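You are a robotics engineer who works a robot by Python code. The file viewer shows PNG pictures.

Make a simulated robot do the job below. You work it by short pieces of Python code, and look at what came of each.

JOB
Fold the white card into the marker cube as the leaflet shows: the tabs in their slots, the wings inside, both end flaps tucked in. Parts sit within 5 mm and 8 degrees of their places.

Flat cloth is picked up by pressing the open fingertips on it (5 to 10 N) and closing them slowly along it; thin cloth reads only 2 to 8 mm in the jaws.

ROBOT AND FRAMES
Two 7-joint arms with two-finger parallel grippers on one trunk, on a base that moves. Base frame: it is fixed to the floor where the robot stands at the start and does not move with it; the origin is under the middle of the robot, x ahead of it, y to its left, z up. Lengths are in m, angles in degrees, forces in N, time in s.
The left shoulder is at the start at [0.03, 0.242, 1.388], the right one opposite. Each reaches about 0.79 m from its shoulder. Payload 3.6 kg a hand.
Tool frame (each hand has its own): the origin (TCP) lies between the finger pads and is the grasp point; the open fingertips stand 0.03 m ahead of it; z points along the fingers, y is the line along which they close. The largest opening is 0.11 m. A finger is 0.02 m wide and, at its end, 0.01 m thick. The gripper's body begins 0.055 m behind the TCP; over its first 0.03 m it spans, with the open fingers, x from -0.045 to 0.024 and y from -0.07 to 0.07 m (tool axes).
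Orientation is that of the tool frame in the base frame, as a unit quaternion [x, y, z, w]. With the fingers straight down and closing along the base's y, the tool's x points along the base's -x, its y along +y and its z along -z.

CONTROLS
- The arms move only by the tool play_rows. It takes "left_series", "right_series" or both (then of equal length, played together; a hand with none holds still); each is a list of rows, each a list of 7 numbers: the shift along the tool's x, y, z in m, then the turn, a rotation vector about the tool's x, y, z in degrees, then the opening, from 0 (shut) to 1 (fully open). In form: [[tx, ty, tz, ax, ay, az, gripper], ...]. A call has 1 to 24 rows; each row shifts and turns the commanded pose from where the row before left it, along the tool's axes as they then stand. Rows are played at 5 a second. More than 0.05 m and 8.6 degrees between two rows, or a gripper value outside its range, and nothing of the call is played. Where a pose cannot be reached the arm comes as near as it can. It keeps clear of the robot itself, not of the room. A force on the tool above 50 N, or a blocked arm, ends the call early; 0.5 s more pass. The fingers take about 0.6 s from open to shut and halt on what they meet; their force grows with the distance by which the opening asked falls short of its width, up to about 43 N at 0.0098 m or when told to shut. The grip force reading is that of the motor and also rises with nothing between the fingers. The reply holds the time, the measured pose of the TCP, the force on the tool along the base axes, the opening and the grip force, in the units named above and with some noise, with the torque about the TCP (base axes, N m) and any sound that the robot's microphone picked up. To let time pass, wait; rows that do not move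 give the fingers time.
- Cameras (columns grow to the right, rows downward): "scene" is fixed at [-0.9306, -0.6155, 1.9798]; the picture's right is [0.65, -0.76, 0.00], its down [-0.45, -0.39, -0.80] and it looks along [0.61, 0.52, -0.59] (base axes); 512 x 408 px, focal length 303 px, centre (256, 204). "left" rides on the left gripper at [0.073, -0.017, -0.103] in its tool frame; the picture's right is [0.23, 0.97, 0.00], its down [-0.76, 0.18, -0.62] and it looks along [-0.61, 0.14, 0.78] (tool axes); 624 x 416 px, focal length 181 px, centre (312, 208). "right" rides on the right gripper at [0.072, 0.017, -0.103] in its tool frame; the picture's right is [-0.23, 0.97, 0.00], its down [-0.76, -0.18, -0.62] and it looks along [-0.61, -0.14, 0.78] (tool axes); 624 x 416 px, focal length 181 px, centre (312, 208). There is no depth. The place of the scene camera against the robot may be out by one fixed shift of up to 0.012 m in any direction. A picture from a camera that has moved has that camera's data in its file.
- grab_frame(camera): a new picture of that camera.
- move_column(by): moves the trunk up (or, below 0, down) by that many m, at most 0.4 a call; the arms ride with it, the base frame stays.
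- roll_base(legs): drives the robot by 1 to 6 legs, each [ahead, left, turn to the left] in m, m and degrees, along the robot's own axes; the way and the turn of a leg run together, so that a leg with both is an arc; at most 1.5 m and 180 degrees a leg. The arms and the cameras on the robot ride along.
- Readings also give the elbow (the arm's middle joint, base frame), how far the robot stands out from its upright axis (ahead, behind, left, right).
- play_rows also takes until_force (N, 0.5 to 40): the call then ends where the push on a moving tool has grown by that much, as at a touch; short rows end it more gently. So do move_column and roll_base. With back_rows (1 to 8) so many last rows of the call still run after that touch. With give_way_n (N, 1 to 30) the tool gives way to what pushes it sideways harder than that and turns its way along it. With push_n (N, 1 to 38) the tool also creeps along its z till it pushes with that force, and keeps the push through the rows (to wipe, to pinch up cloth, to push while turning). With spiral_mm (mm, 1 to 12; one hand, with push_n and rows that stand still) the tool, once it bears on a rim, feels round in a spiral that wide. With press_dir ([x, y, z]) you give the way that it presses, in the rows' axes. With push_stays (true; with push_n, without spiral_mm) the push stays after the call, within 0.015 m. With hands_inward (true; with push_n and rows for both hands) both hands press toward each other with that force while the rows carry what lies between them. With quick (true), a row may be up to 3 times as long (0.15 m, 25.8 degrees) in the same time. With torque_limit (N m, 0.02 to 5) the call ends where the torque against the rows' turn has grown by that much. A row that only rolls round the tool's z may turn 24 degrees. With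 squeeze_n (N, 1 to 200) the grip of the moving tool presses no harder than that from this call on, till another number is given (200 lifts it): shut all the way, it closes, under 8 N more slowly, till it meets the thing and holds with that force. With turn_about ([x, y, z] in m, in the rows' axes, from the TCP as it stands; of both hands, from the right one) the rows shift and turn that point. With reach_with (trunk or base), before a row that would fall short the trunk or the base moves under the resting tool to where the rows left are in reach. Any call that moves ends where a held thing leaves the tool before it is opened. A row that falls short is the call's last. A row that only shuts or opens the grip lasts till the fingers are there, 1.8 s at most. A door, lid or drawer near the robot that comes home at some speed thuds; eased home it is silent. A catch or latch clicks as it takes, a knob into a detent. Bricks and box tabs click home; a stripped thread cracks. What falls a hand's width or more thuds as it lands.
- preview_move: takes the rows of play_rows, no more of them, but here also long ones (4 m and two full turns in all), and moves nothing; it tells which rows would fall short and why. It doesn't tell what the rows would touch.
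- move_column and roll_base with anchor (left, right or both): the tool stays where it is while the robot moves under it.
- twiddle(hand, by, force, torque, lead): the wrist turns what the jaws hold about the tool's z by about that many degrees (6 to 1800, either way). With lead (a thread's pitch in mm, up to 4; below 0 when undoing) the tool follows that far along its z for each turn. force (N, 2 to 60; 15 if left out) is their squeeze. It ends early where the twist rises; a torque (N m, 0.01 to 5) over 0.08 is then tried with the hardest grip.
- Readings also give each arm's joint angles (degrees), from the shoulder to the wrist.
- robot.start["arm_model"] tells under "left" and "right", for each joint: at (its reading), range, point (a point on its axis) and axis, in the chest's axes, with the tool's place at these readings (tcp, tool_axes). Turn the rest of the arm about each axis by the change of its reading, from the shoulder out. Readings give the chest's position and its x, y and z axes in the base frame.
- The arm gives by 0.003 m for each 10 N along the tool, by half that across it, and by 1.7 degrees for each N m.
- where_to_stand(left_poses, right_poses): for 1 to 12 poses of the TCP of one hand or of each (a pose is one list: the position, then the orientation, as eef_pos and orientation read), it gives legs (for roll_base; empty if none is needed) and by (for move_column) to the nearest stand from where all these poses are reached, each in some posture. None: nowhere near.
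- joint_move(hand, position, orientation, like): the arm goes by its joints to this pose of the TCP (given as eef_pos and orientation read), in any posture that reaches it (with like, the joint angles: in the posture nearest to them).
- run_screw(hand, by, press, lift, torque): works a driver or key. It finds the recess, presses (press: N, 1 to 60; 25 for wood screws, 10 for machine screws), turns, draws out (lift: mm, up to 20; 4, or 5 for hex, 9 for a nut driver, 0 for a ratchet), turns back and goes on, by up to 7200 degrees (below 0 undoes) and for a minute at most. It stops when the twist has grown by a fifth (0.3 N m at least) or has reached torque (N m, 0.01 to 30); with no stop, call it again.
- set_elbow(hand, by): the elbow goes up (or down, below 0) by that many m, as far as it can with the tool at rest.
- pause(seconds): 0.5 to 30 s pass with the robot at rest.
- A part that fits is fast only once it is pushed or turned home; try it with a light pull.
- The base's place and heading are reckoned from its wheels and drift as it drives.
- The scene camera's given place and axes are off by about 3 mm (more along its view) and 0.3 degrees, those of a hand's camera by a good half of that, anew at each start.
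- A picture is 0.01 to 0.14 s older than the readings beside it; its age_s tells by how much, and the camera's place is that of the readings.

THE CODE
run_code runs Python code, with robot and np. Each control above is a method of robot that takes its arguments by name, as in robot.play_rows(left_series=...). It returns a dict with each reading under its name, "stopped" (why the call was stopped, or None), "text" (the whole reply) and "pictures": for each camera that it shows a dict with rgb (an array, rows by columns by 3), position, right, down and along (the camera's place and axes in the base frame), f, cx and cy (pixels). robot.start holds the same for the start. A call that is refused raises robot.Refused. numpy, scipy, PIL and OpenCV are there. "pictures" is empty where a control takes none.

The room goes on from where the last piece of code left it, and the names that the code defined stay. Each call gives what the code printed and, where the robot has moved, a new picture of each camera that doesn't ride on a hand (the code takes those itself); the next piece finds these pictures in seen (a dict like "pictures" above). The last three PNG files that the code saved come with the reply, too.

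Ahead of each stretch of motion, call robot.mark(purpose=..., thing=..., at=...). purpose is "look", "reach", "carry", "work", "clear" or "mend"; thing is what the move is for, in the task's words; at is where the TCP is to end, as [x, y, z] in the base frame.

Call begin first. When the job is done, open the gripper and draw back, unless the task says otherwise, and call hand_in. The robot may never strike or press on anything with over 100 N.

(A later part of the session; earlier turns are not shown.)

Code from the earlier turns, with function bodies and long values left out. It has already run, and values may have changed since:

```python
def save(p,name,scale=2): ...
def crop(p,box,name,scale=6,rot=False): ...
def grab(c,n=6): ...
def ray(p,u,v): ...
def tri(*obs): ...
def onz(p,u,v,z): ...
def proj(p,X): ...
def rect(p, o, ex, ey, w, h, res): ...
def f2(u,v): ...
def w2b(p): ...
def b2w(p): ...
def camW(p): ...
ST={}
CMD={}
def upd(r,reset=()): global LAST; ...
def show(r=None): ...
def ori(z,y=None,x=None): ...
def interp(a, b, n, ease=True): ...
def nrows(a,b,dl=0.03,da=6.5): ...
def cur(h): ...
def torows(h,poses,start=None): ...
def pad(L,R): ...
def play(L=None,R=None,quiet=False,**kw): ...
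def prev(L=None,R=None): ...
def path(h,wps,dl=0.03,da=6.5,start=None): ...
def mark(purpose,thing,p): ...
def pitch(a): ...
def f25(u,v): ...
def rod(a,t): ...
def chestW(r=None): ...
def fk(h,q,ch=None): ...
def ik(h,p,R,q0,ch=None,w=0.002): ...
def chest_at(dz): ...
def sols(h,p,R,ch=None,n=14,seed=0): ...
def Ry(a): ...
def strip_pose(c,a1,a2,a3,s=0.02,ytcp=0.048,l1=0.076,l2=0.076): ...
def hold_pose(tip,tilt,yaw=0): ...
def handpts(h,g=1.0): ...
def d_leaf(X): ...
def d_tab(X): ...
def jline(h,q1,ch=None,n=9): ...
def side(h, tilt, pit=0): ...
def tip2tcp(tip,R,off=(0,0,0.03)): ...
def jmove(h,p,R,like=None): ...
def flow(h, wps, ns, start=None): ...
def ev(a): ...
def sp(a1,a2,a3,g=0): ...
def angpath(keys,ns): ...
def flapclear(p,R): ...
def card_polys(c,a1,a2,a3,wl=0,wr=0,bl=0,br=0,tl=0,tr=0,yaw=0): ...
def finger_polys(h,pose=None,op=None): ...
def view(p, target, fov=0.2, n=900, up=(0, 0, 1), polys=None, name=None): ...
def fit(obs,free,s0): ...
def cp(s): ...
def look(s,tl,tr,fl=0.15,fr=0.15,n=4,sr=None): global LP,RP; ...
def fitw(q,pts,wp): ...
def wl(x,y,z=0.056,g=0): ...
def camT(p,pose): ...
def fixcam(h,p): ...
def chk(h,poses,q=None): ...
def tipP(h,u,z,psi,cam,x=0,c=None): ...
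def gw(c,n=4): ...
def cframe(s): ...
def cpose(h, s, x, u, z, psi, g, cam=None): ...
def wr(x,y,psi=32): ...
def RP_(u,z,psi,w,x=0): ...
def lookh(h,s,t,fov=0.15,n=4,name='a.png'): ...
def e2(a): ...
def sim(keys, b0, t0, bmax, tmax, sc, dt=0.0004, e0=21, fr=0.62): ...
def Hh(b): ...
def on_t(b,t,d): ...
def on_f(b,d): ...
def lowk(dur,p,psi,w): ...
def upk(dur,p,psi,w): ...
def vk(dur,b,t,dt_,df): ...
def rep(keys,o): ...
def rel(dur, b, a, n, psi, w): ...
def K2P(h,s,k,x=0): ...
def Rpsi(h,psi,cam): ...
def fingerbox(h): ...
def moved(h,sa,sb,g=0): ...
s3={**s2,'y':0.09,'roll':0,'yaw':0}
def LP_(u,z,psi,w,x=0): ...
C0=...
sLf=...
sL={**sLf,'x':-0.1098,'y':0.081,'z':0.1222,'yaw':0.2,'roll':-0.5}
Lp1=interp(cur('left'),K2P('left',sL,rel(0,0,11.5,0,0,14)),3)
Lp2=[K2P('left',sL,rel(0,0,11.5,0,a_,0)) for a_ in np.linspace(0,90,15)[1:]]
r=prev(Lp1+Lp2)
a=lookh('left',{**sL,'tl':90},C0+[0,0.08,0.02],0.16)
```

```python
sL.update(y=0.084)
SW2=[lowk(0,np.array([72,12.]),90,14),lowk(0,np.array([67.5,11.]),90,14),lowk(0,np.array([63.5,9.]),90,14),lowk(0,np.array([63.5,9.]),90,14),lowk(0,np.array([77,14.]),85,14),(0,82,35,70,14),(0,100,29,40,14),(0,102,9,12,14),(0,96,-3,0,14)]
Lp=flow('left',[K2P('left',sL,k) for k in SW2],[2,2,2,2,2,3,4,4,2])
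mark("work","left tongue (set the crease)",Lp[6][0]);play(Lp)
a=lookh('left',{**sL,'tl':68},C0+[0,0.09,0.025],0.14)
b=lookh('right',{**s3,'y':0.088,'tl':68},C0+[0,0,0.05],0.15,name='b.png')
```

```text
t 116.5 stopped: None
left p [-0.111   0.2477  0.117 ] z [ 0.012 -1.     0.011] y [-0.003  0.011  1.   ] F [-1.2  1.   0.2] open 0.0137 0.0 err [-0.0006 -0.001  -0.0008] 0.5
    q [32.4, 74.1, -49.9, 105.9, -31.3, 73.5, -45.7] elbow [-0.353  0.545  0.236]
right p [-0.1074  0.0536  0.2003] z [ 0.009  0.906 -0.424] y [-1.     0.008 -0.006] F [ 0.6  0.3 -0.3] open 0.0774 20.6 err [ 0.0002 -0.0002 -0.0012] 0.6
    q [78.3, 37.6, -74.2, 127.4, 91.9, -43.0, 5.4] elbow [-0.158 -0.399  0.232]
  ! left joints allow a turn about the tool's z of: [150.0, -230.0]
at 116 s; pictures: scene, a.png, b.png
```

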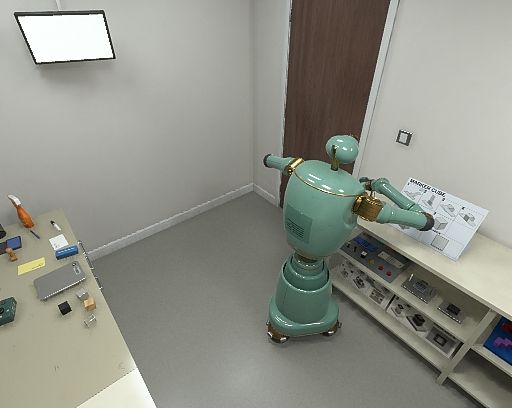

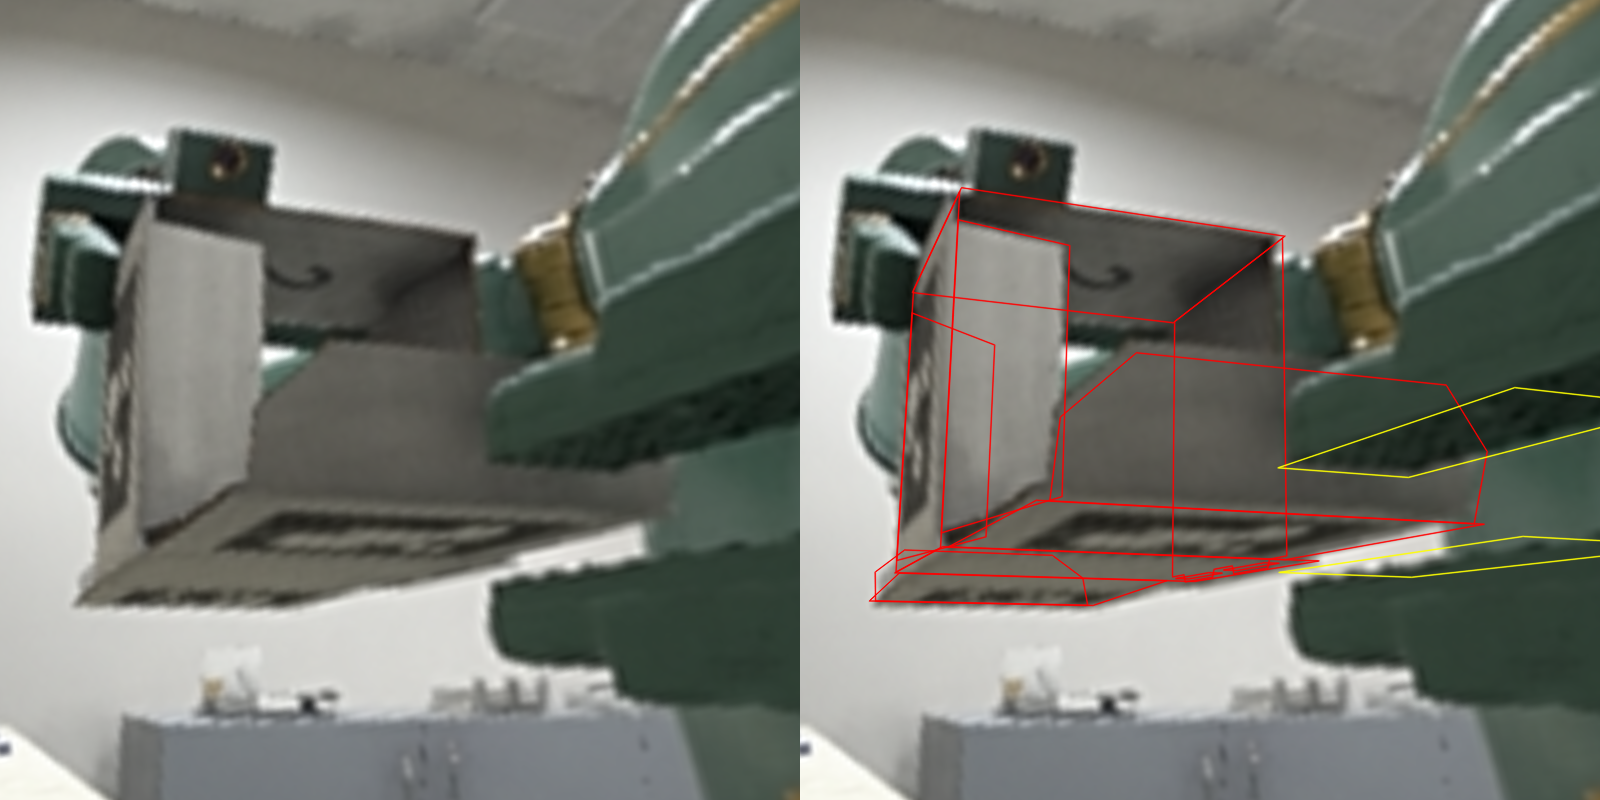

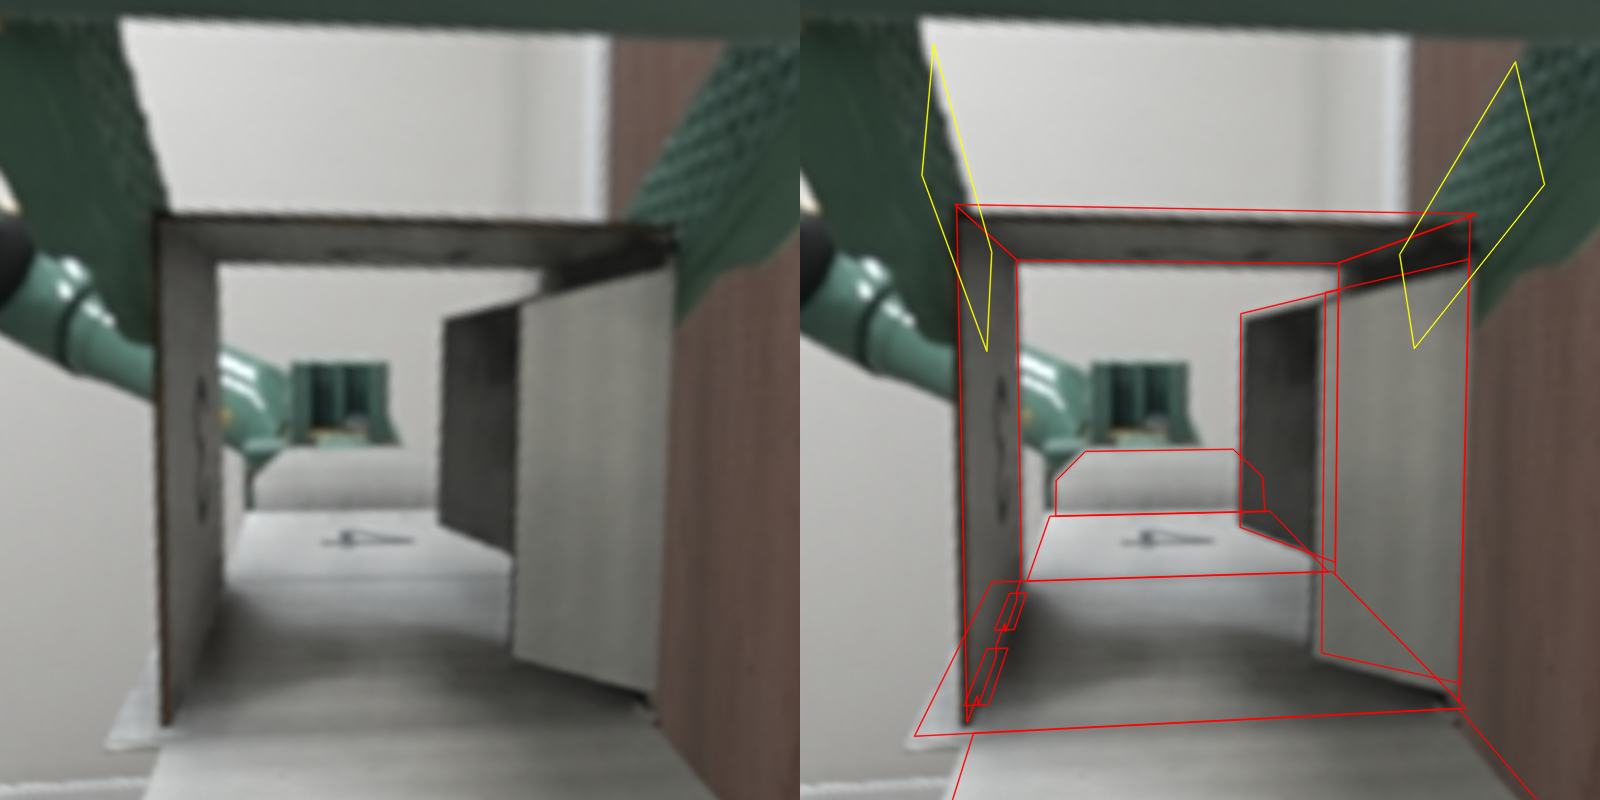

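```python
sLf=fit([(a,*o) for o in [('2',0,155,191),('2',1,475,236),('w1',2,262,245),('base',0,143,547),('t1',2,327,342),('t1',1,256,404),('t1',0,246,486),('t1',5,672,512)]],['x','y','z','bl','tl'],{**sL,'tl':68})
sL.update(y=(sLf['y']+0.084)/2,z=(sLf['z']+0.1222)/2)
VK=[rel(0,10,3,0,0,14),rel(0,20,-3,1,0,14),rel(0,30,-7.5,2,2,14),vk(0,45,108,12,10),vk(0,62,112,12,11)]
VK=[(*k[:4],14) for k in VK];print(np.round(VK,1))
Lp=flow('left',[K2P('left',sL,k) for k in VK],[4,3,3,3,4])
mark("work","left end flap (fold up)",Lp[-1][0]);play(Lp)
a=lookh('left',{**sL,'bl':62,'tl':112},C0+[0,0.055,0.06],0.12)
b=lookh('right',{**s3,'y':0.088,'z':0.1215,'bl':62,'tl':112},C0+[0,0,0.05],0.12,name='b.png')
```

```text
{'x': -0.1093, 'y': 0.0832, 'z': 0.1221, 'bl': 1.4772, 'tl': 70.1287} res [ 3. -2.  6.  1.  4.  1. -4. -0.  1. -2. -2. -0. -1.  2. -4.  0.]
[[ 0.  76.4 12.9  0.  14. ]
 [ 0.  67.  26.5  0.  14. ]
 [ 0.  57.  39.   2.  14. ]
 [ 0.  44.1 51.9 15.6 14. ]
 [ 0.  26.7 61.7 31.4 14. ]]
t 120.3 stopped: None
left p [-0.1106  0.1753  0.1982] z [ 0.007 -0.855 -0.519] y [ 0.012 -0.519  0.855] F [0.2 1.  0.6] open 0.014 1.8 err [-0.0005  0.     -0.0005] 0.7
    q [63.8, 73.9, -54.2, 129.3, -72.1, 60.3, 22.4] elbow [-0.312  0.544  0.274]
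right p [-0.1077  0.0535  0.2005] z [ 0.011  0.906 -0.422] y [-1.     0.01  -0.006] F [-0.4 -0.3 -0.6] open 0.0774 20.7 err [-0.0001 -0.0003 -0.001 ] 0.7
    q [78.3, 37.6, -74.1, 127.4, 92.0, -43.0, 5.3] elbow [-0.158 -0.399  0.232]
  ! left joints allow a turn about the tool's z of: [190.0, -150.0]
at 120 s; pictures: scene, a.png, b.png
```

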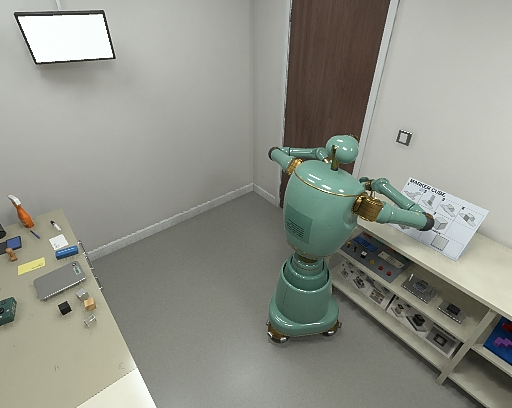

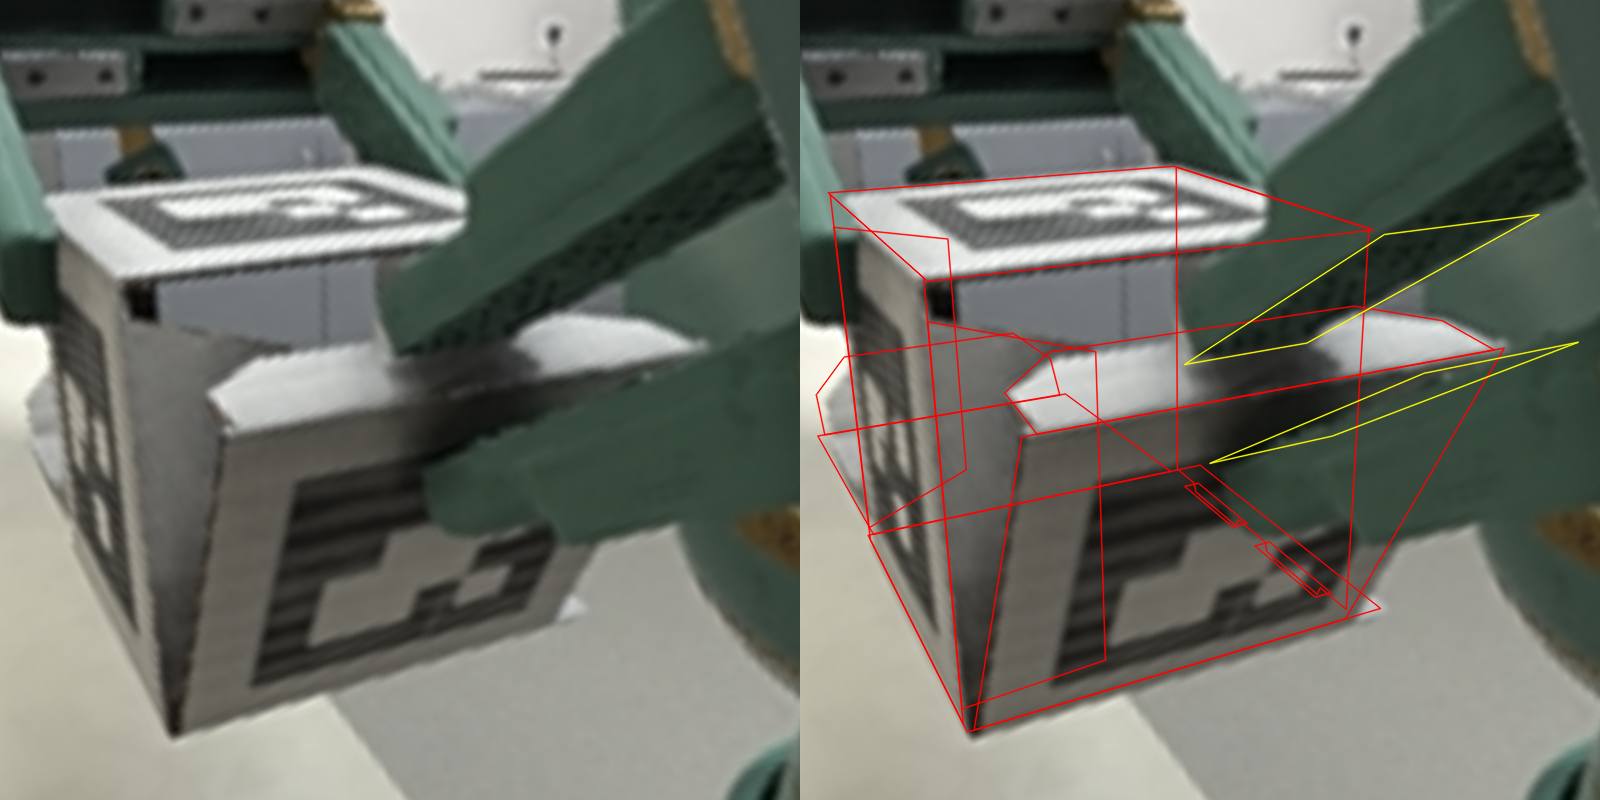

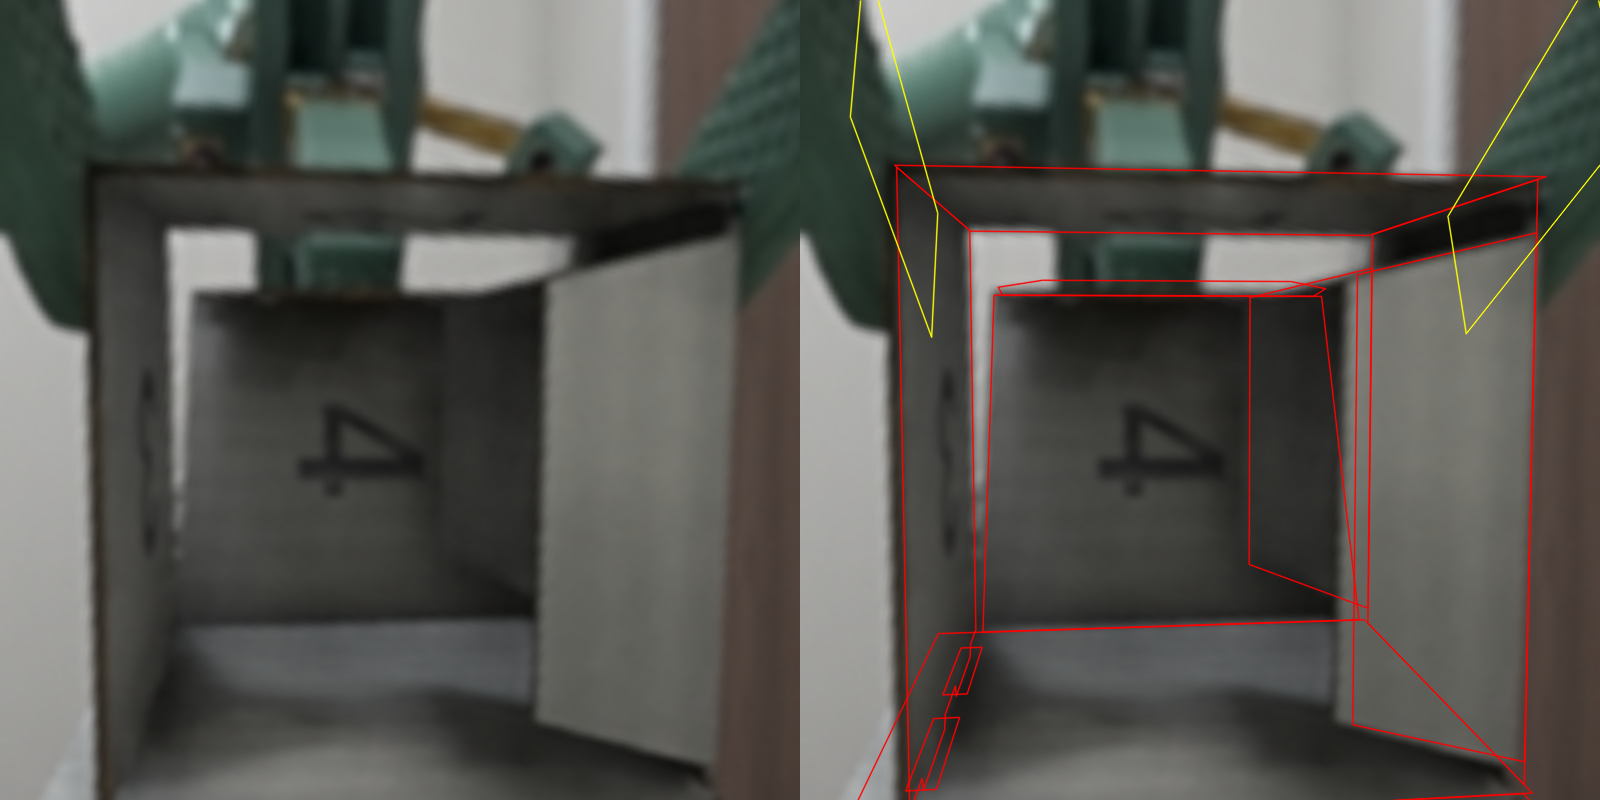

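```python
VK2=[vk(0,70,103,11,10),vk(0,78,97,10,9.5)];print(np.round(VK2,1))
VK2=[(*k[:4],14) for k in VK2]
Lp=flow('left',[K2P('left',sL,k) for k in VK2],[4,4])
mark("work","left end flap (tuck in)",Lp[-1][0]);play(Lp,until_force=5)
a=lookh('left',{**sL,'bl':78,'tl':101},C0+[0,0.045,0.06],0.12)
b=lookh('right',{**s3,'y':0.088,'z':0.1215,'bl':78,'tl':101},C0+[0,0,0.05],0.12,name='b.png')
```

```text
[[ 0.  18.6 66.2 34.7 14. ]
 [ 0.   9.8 68.9 38.1 13.8]]
t 122.4 stopped: None
left p [-0.1102  0.1559  0.2082] z [ 0.007 -0.794 -0.608] y [ 0.006 -0.608  0.794] F [0.4 0.5 1. ] open 0.0138 0.8 err [-0.0001 -0.0006 -0.0007] 0.4
    q [71.1, 68.7, -56.1, 131.2, -83.2, 66.0, 34.4] elbow [-0.284  0.531  0.271]
right p [-0.1073  0.0534  0.2002] z [ 0.01   0.905 -0.426] y [-1.     0.008 -0.006] F [ 0.2 -1.1 -0.9] open 0.0774 20.7 err [ 0.0002 -0.0004 -0.0013] 0.6
    q [78.3, 37.6, -74.2, 127.3, 91.9, -43.1, 5.4] elbow [-0.158 -0.399  0.232]
  ! left joints allow a turn about the tool's z of: [200.0, -140.0]
at 122 s; pictures: scene, a.png, b.png
```

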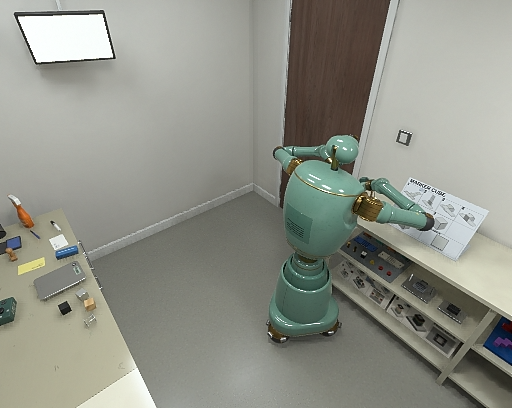

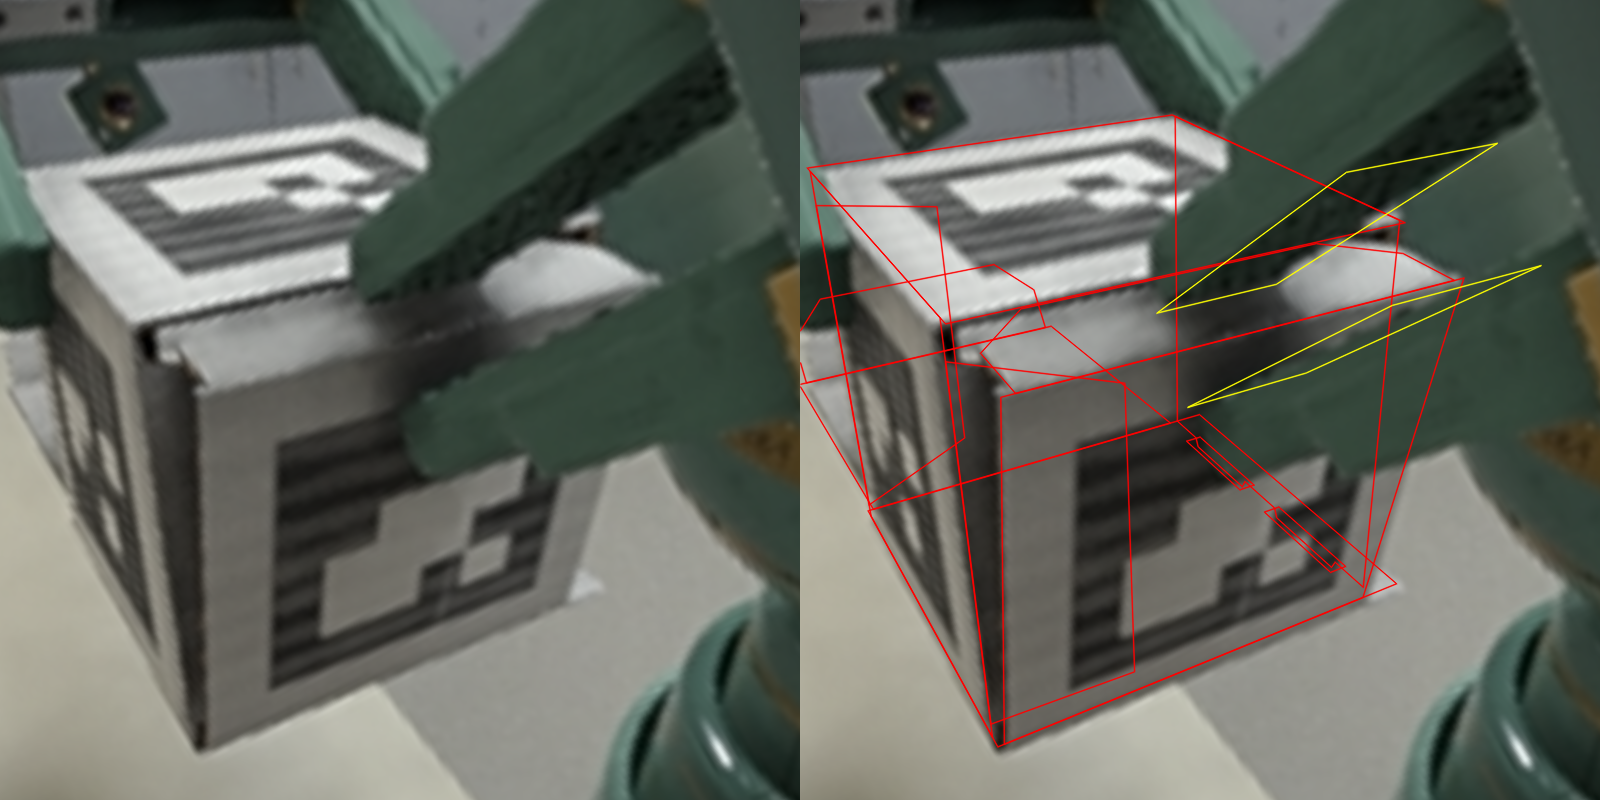

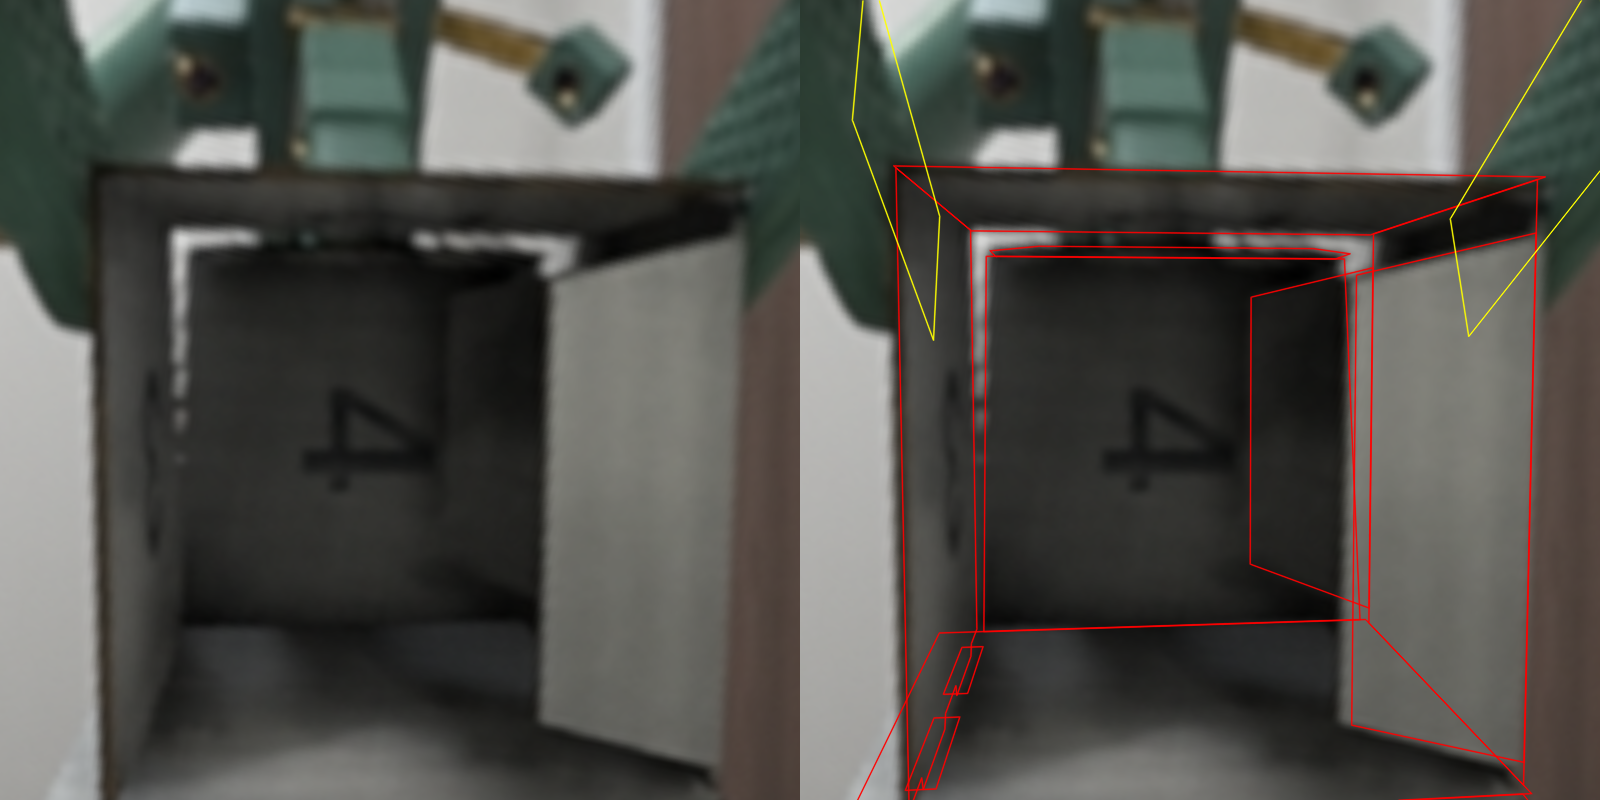

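```python
PK=[lowk(0,on_f(b_,9.5),38,w_) for b_,w_ in ((79,18),(80,22),(81.5,26),(83.5,30),(85.5,30),(87,30),(88.5,30),(89.5,30),(90.5,30),(91.5,30),(91.5,30),(91.5,30))]
Lp=[K2P('left',sL,k) for k in PK]
play(Lp,until_force=6)
a=lookh('left',{**sL,'bl':90,'tl':90,'wl':88},C0+[0,0.04,0.05],0.12)
b=lookh('right',{**s3,'y':0.088,'z':0.1215,'bl':90,'tl':90,'wl':88},C0+[0,0,0.05],0.12,name='b.png')
```

```text
t 125.0 stopped: None
left p [-0.1091  0.1366  0.2158] z [-0.    -0.79  -0.614] y [ 0.012 -0.613  0.79 ] F [-0.1  2.9 -0.1] open 0.0299 0.8 err [ 0.0009  0.0002 -0.0012] 0.7
    q [73.5, 64.6, -56.8, 131.5, -86.8, 67.0, 40.2] elbow [-0.266  0.521  0.269]
right p [-0.1069  0.0517  0.2015] z [ 0.008  0.905 -0.425] y [-1.     0.007 -0.005] F [ 0.3 -2.9 -0.7] open 0.0774 20.8 err [ 0.0007 -0.0022  0.    ] 0.5
    q [78.3, 37.7, -74.2, 127.4, 92.2, -43.1, 5.2] elbow [-0.158 -0.399  0.233]
  ! left_mean force: [0.45, 2.84, -0.08]
  ! right_mean force: [-0.42, -2.81, -0.56]
  ! left joints allow a turn about the tool's z of: [210.0, -130.0]
at 125 s; pictures: scene, a.png, b.png
```

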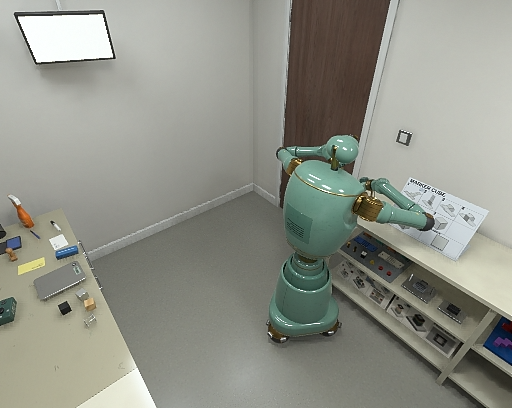

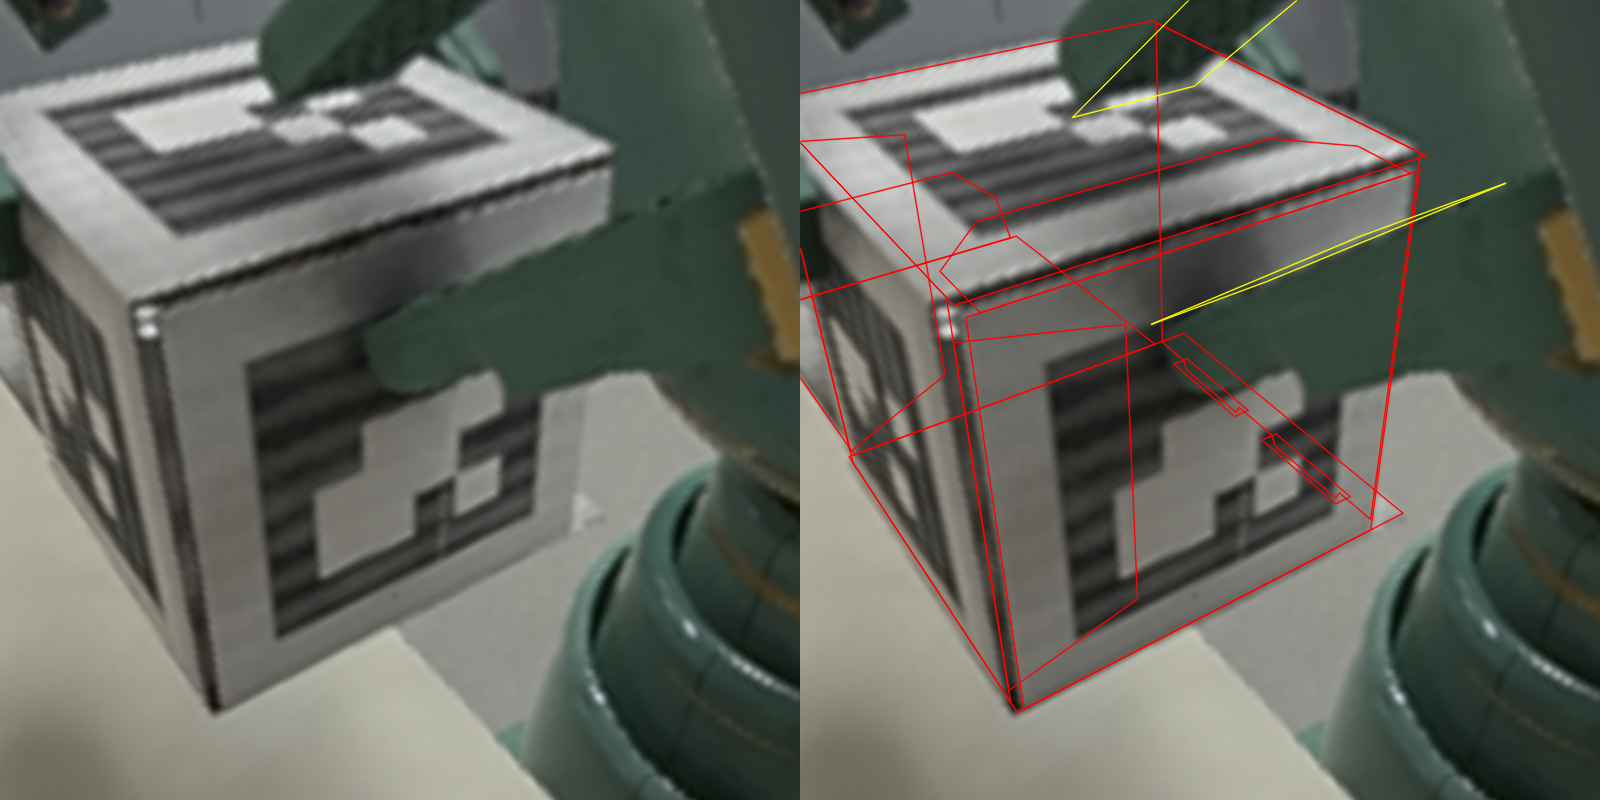

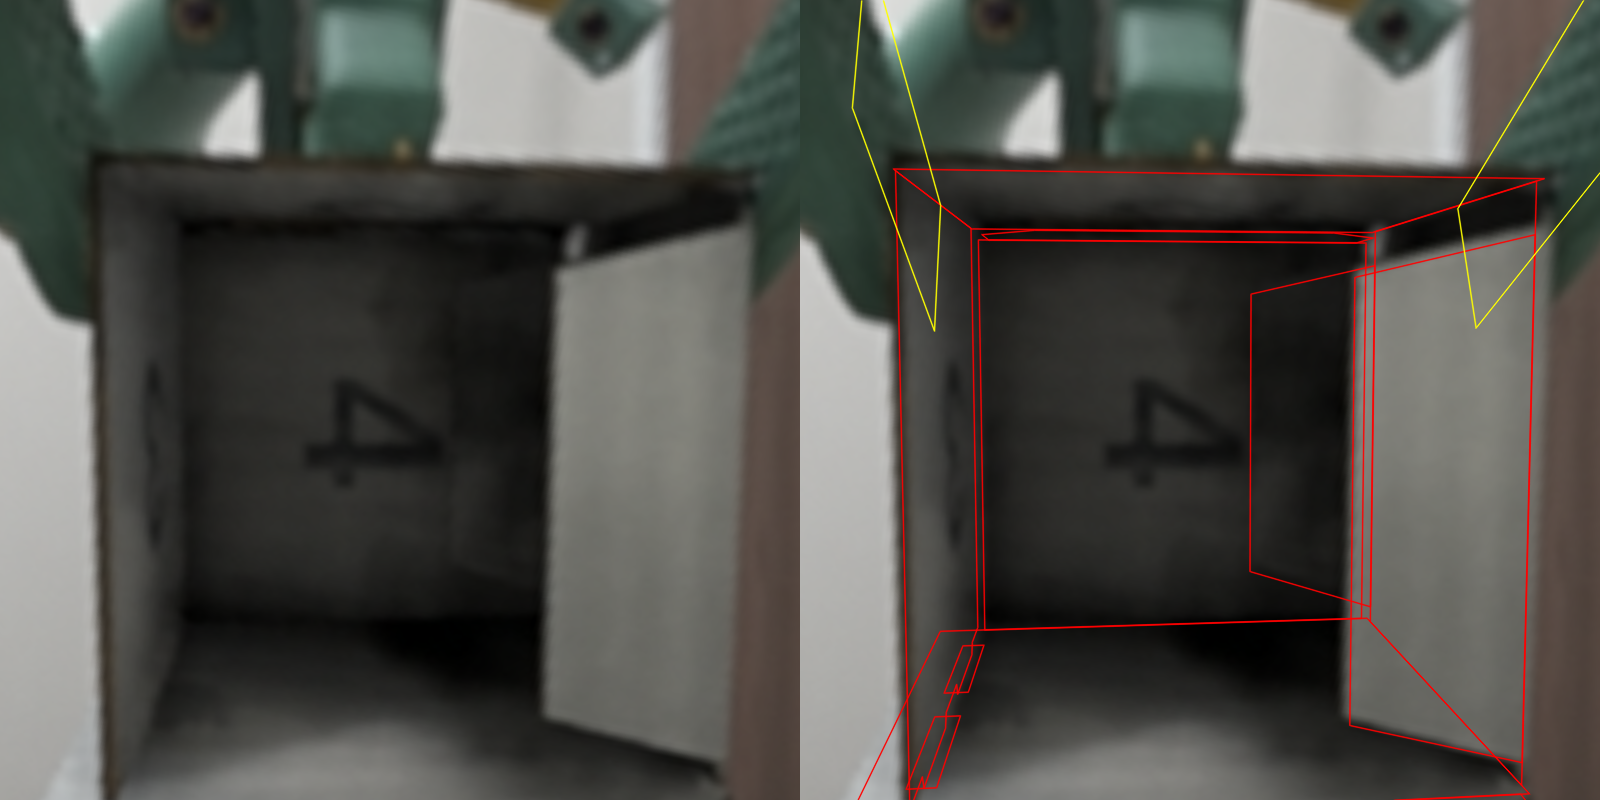

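```python
Lp=[K2P('left',sL,lowk(0,on_f(b_,9.5),38,30)) for b_ in (92.2,92.9,93.6,94.3,94.3,94.3)]
play(Lp,until_force=4)
a=lookh('left',{**sL,'y':sL['y']-0.002,'bl':90,'tl':90,'wl':88},C0+[0,0.04,0.05],0.12)
```

```text
t 126.5 stopped: stopped in row 5 (left hand): the force on the tool changed by as much as was asked; the commanded pose now lies on the row's line, as far along as the tool got
left p [-0.1088  0.1359  0.2161] z [ 0.005 -0.788 -0.616] y [ 0.01  -0.616  0.788] F [-0.9  1.1 -0.3] open 0.0299 1.0 err [0. 0. 0.] 0.0
    q [73.8, 64.3, -56.9, 131.6, -87.4, 67.2, 40.7] elbow [-0.264  0.52   0.269]
right p [-0.1071  0.0509  0.2018] z [ 0.011  0.907 -0.422] y [-1.     0.009 -0.007] F [ 0.5 -1.7  0.9] open 0.0774 20.6 err [ 0.0004 -0.0029  0.0003] 0.7
    q [78.3, 38.0, -74.1, 127.5, 92.2, -42.9, 5.1] elbow [-0.157 -0.403  0.228]
  ! left joints allow a turn about the tool's z of: [210.0, -130.0]
  ! stopped in row 5 (left hand): the force on the tool changed by as much as was asked; the commanded pose now lies on the row's line, as far along as the tool got
at 127 s; pictures: scene, a.png
```

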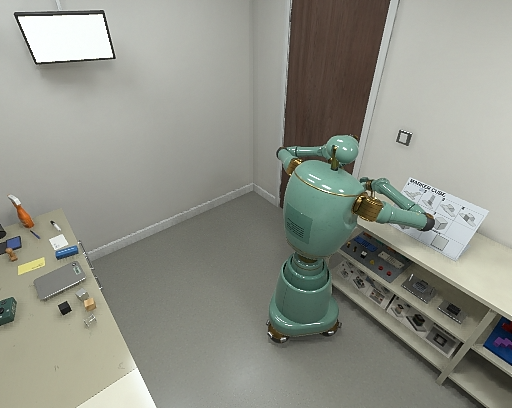

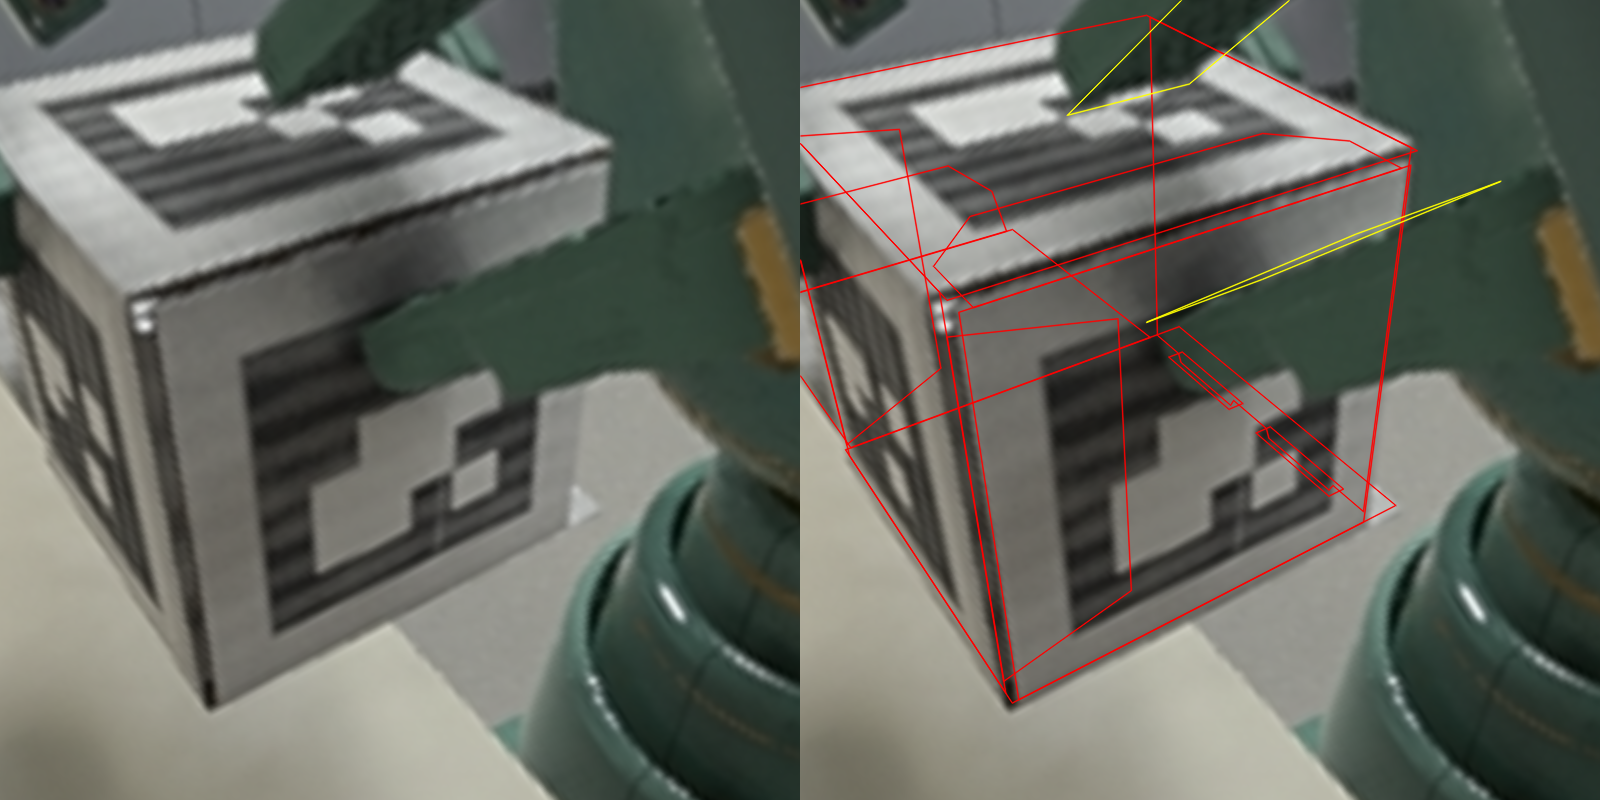

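```python
Lp=interp(cur('left'),K2P('left',sL,(0,22,86,36,40)),4)
mark("clear","left end flap",Lp[-1][0]);play(Lp)
a=lookh('left',{**sL,'bl':90,'tl':90,'wl':88},C0+[0,0.04,0.05],0.12)
b=lookh('right',{**s3,'y':0.088,'z':0.1215,'bl':90,'tl':90,'wl':88},C0+[0,0,0.05],0.12,name='b.png')
```

```text
t 128.0 stopped: None
left p [-0.1095  0.1701  0.2264] z [ 0.008 -0.812 -0.584] y [ 0.002 -0.584  0.812] F [-0.5  0.4 -0.5] open 0.0407 0.0 err [0.0006 0.0007 0.0014] 0.4
    q [70.6, 71.4, -53.0, 130.5, -78.1, 67.2, 30.6] elbow [-0.297  0.536  0.279]
right p [-0.1074  0.0513  0.2016] z [ 0.009  0.906 -0.423] y [-1.     0.007 -0.006] F [-0.2 -0.4 -0.8] open 0.0774 20.6 err [ 0.0001 -0.0025  0.0001] 0.6
    q [78.3, 37.9, -74.1, 127.5, 92.3, -43.0, 5.0] elbow [-0.157 -0.403  0.228]
  ! left joints allow a turn about the tool's z of: [200.0, -140.0]
at 128 s; pictures: scene, a.png, b.png
```

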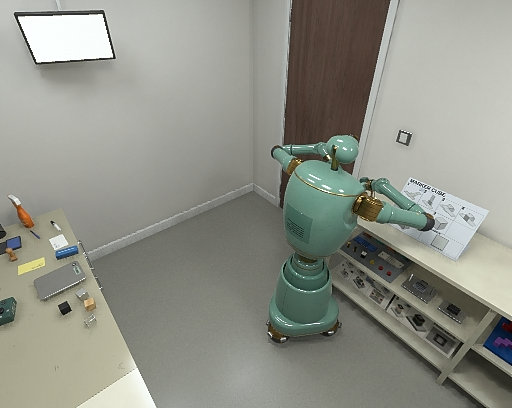

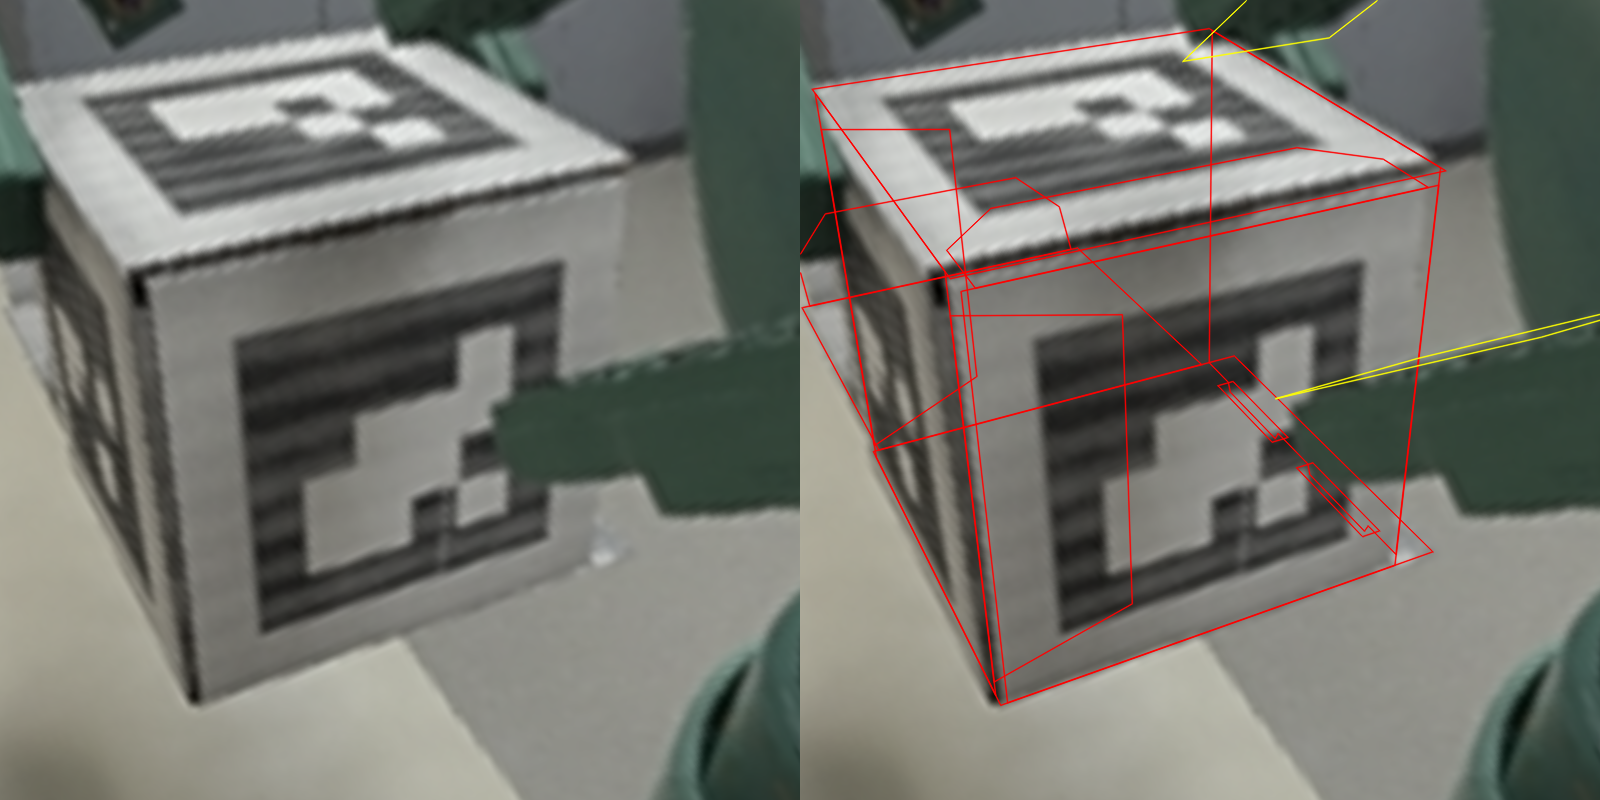

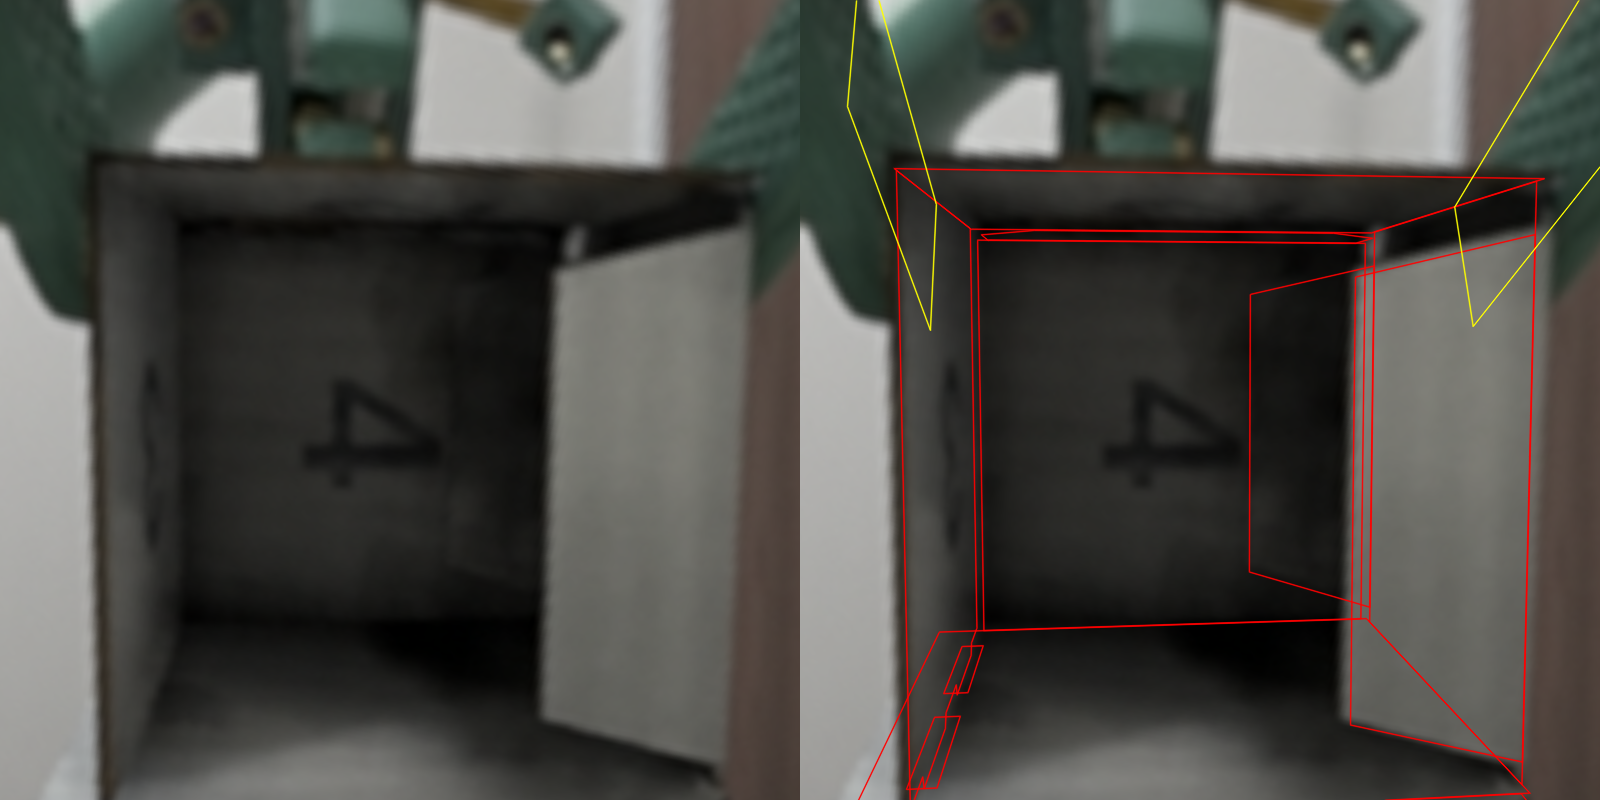

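```python
sL2=fit([(a,*o) for o in [('2',0,128,274),('2',1,634,159),('2',3,14,90),('base',0,194,706),('base',1,630,554)]],['x','y','z','roll'],sL)
sL2.update(bl=90,tl=90,wl=88,x=(sL2['x']-0.1085)/2)
g1=cpose('left',sL2,0,0.016,0.0875,27,0.88,'up');g2=cpose('left',sL2,0,-0.028,0.0655,27,0.84,'up')
Lp=interp(cur('left'),g1,11,False)+interp(g1,g2,5)
r=prev(Lp)
if 'every row' in r['text']:
    mark("reach","cube",g2[0]);play(Lp)
    a=lookh('left',sL2,C0+[0,0.0,0.06],0.16)
```

```text
{'x': -0.1085, 'y': 0.0844, 'z': 0.1222, 'roll': 0.9389} res [  8.  -4.   0.   4. -11.   3.  -0.   0.  -0.  -2.]
every row is in reach
t 131.6 stopped: None
left p [-0.1077  0.1202  0.2013] z [ 0.003 -0.883 -0.469] y [-1.    -0.005  0.002] F [-0.2 -0.2  0. ] open 0.0941 0.1 err [ 0.0009 -0.0003 -0.0006] 0.1
    q [61.0, 63.2, -51.3, 131.1, -82.6, 57.4, -54.8] elbow [-0.276  0.519  0.237]
right p [-0.1075  0.0512  0.2016] z [ 0.009  0.906 -0.424] y [-1.     0.008 -0.006] F [-0.3  0.6  0.6] open 0.0774 20.6 err [ 0.     -0.0026  0.0001] 0.6
    q [78.2, 37.9, -74.1, 127.5, 92.2, -42.9, 4.9] elbow [-0.161 -0.401  0.229]
  ! left joints allow a turn about the tool's z of: [110.0, -230.0]
at 132 s; pictures: scene, a.png
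```

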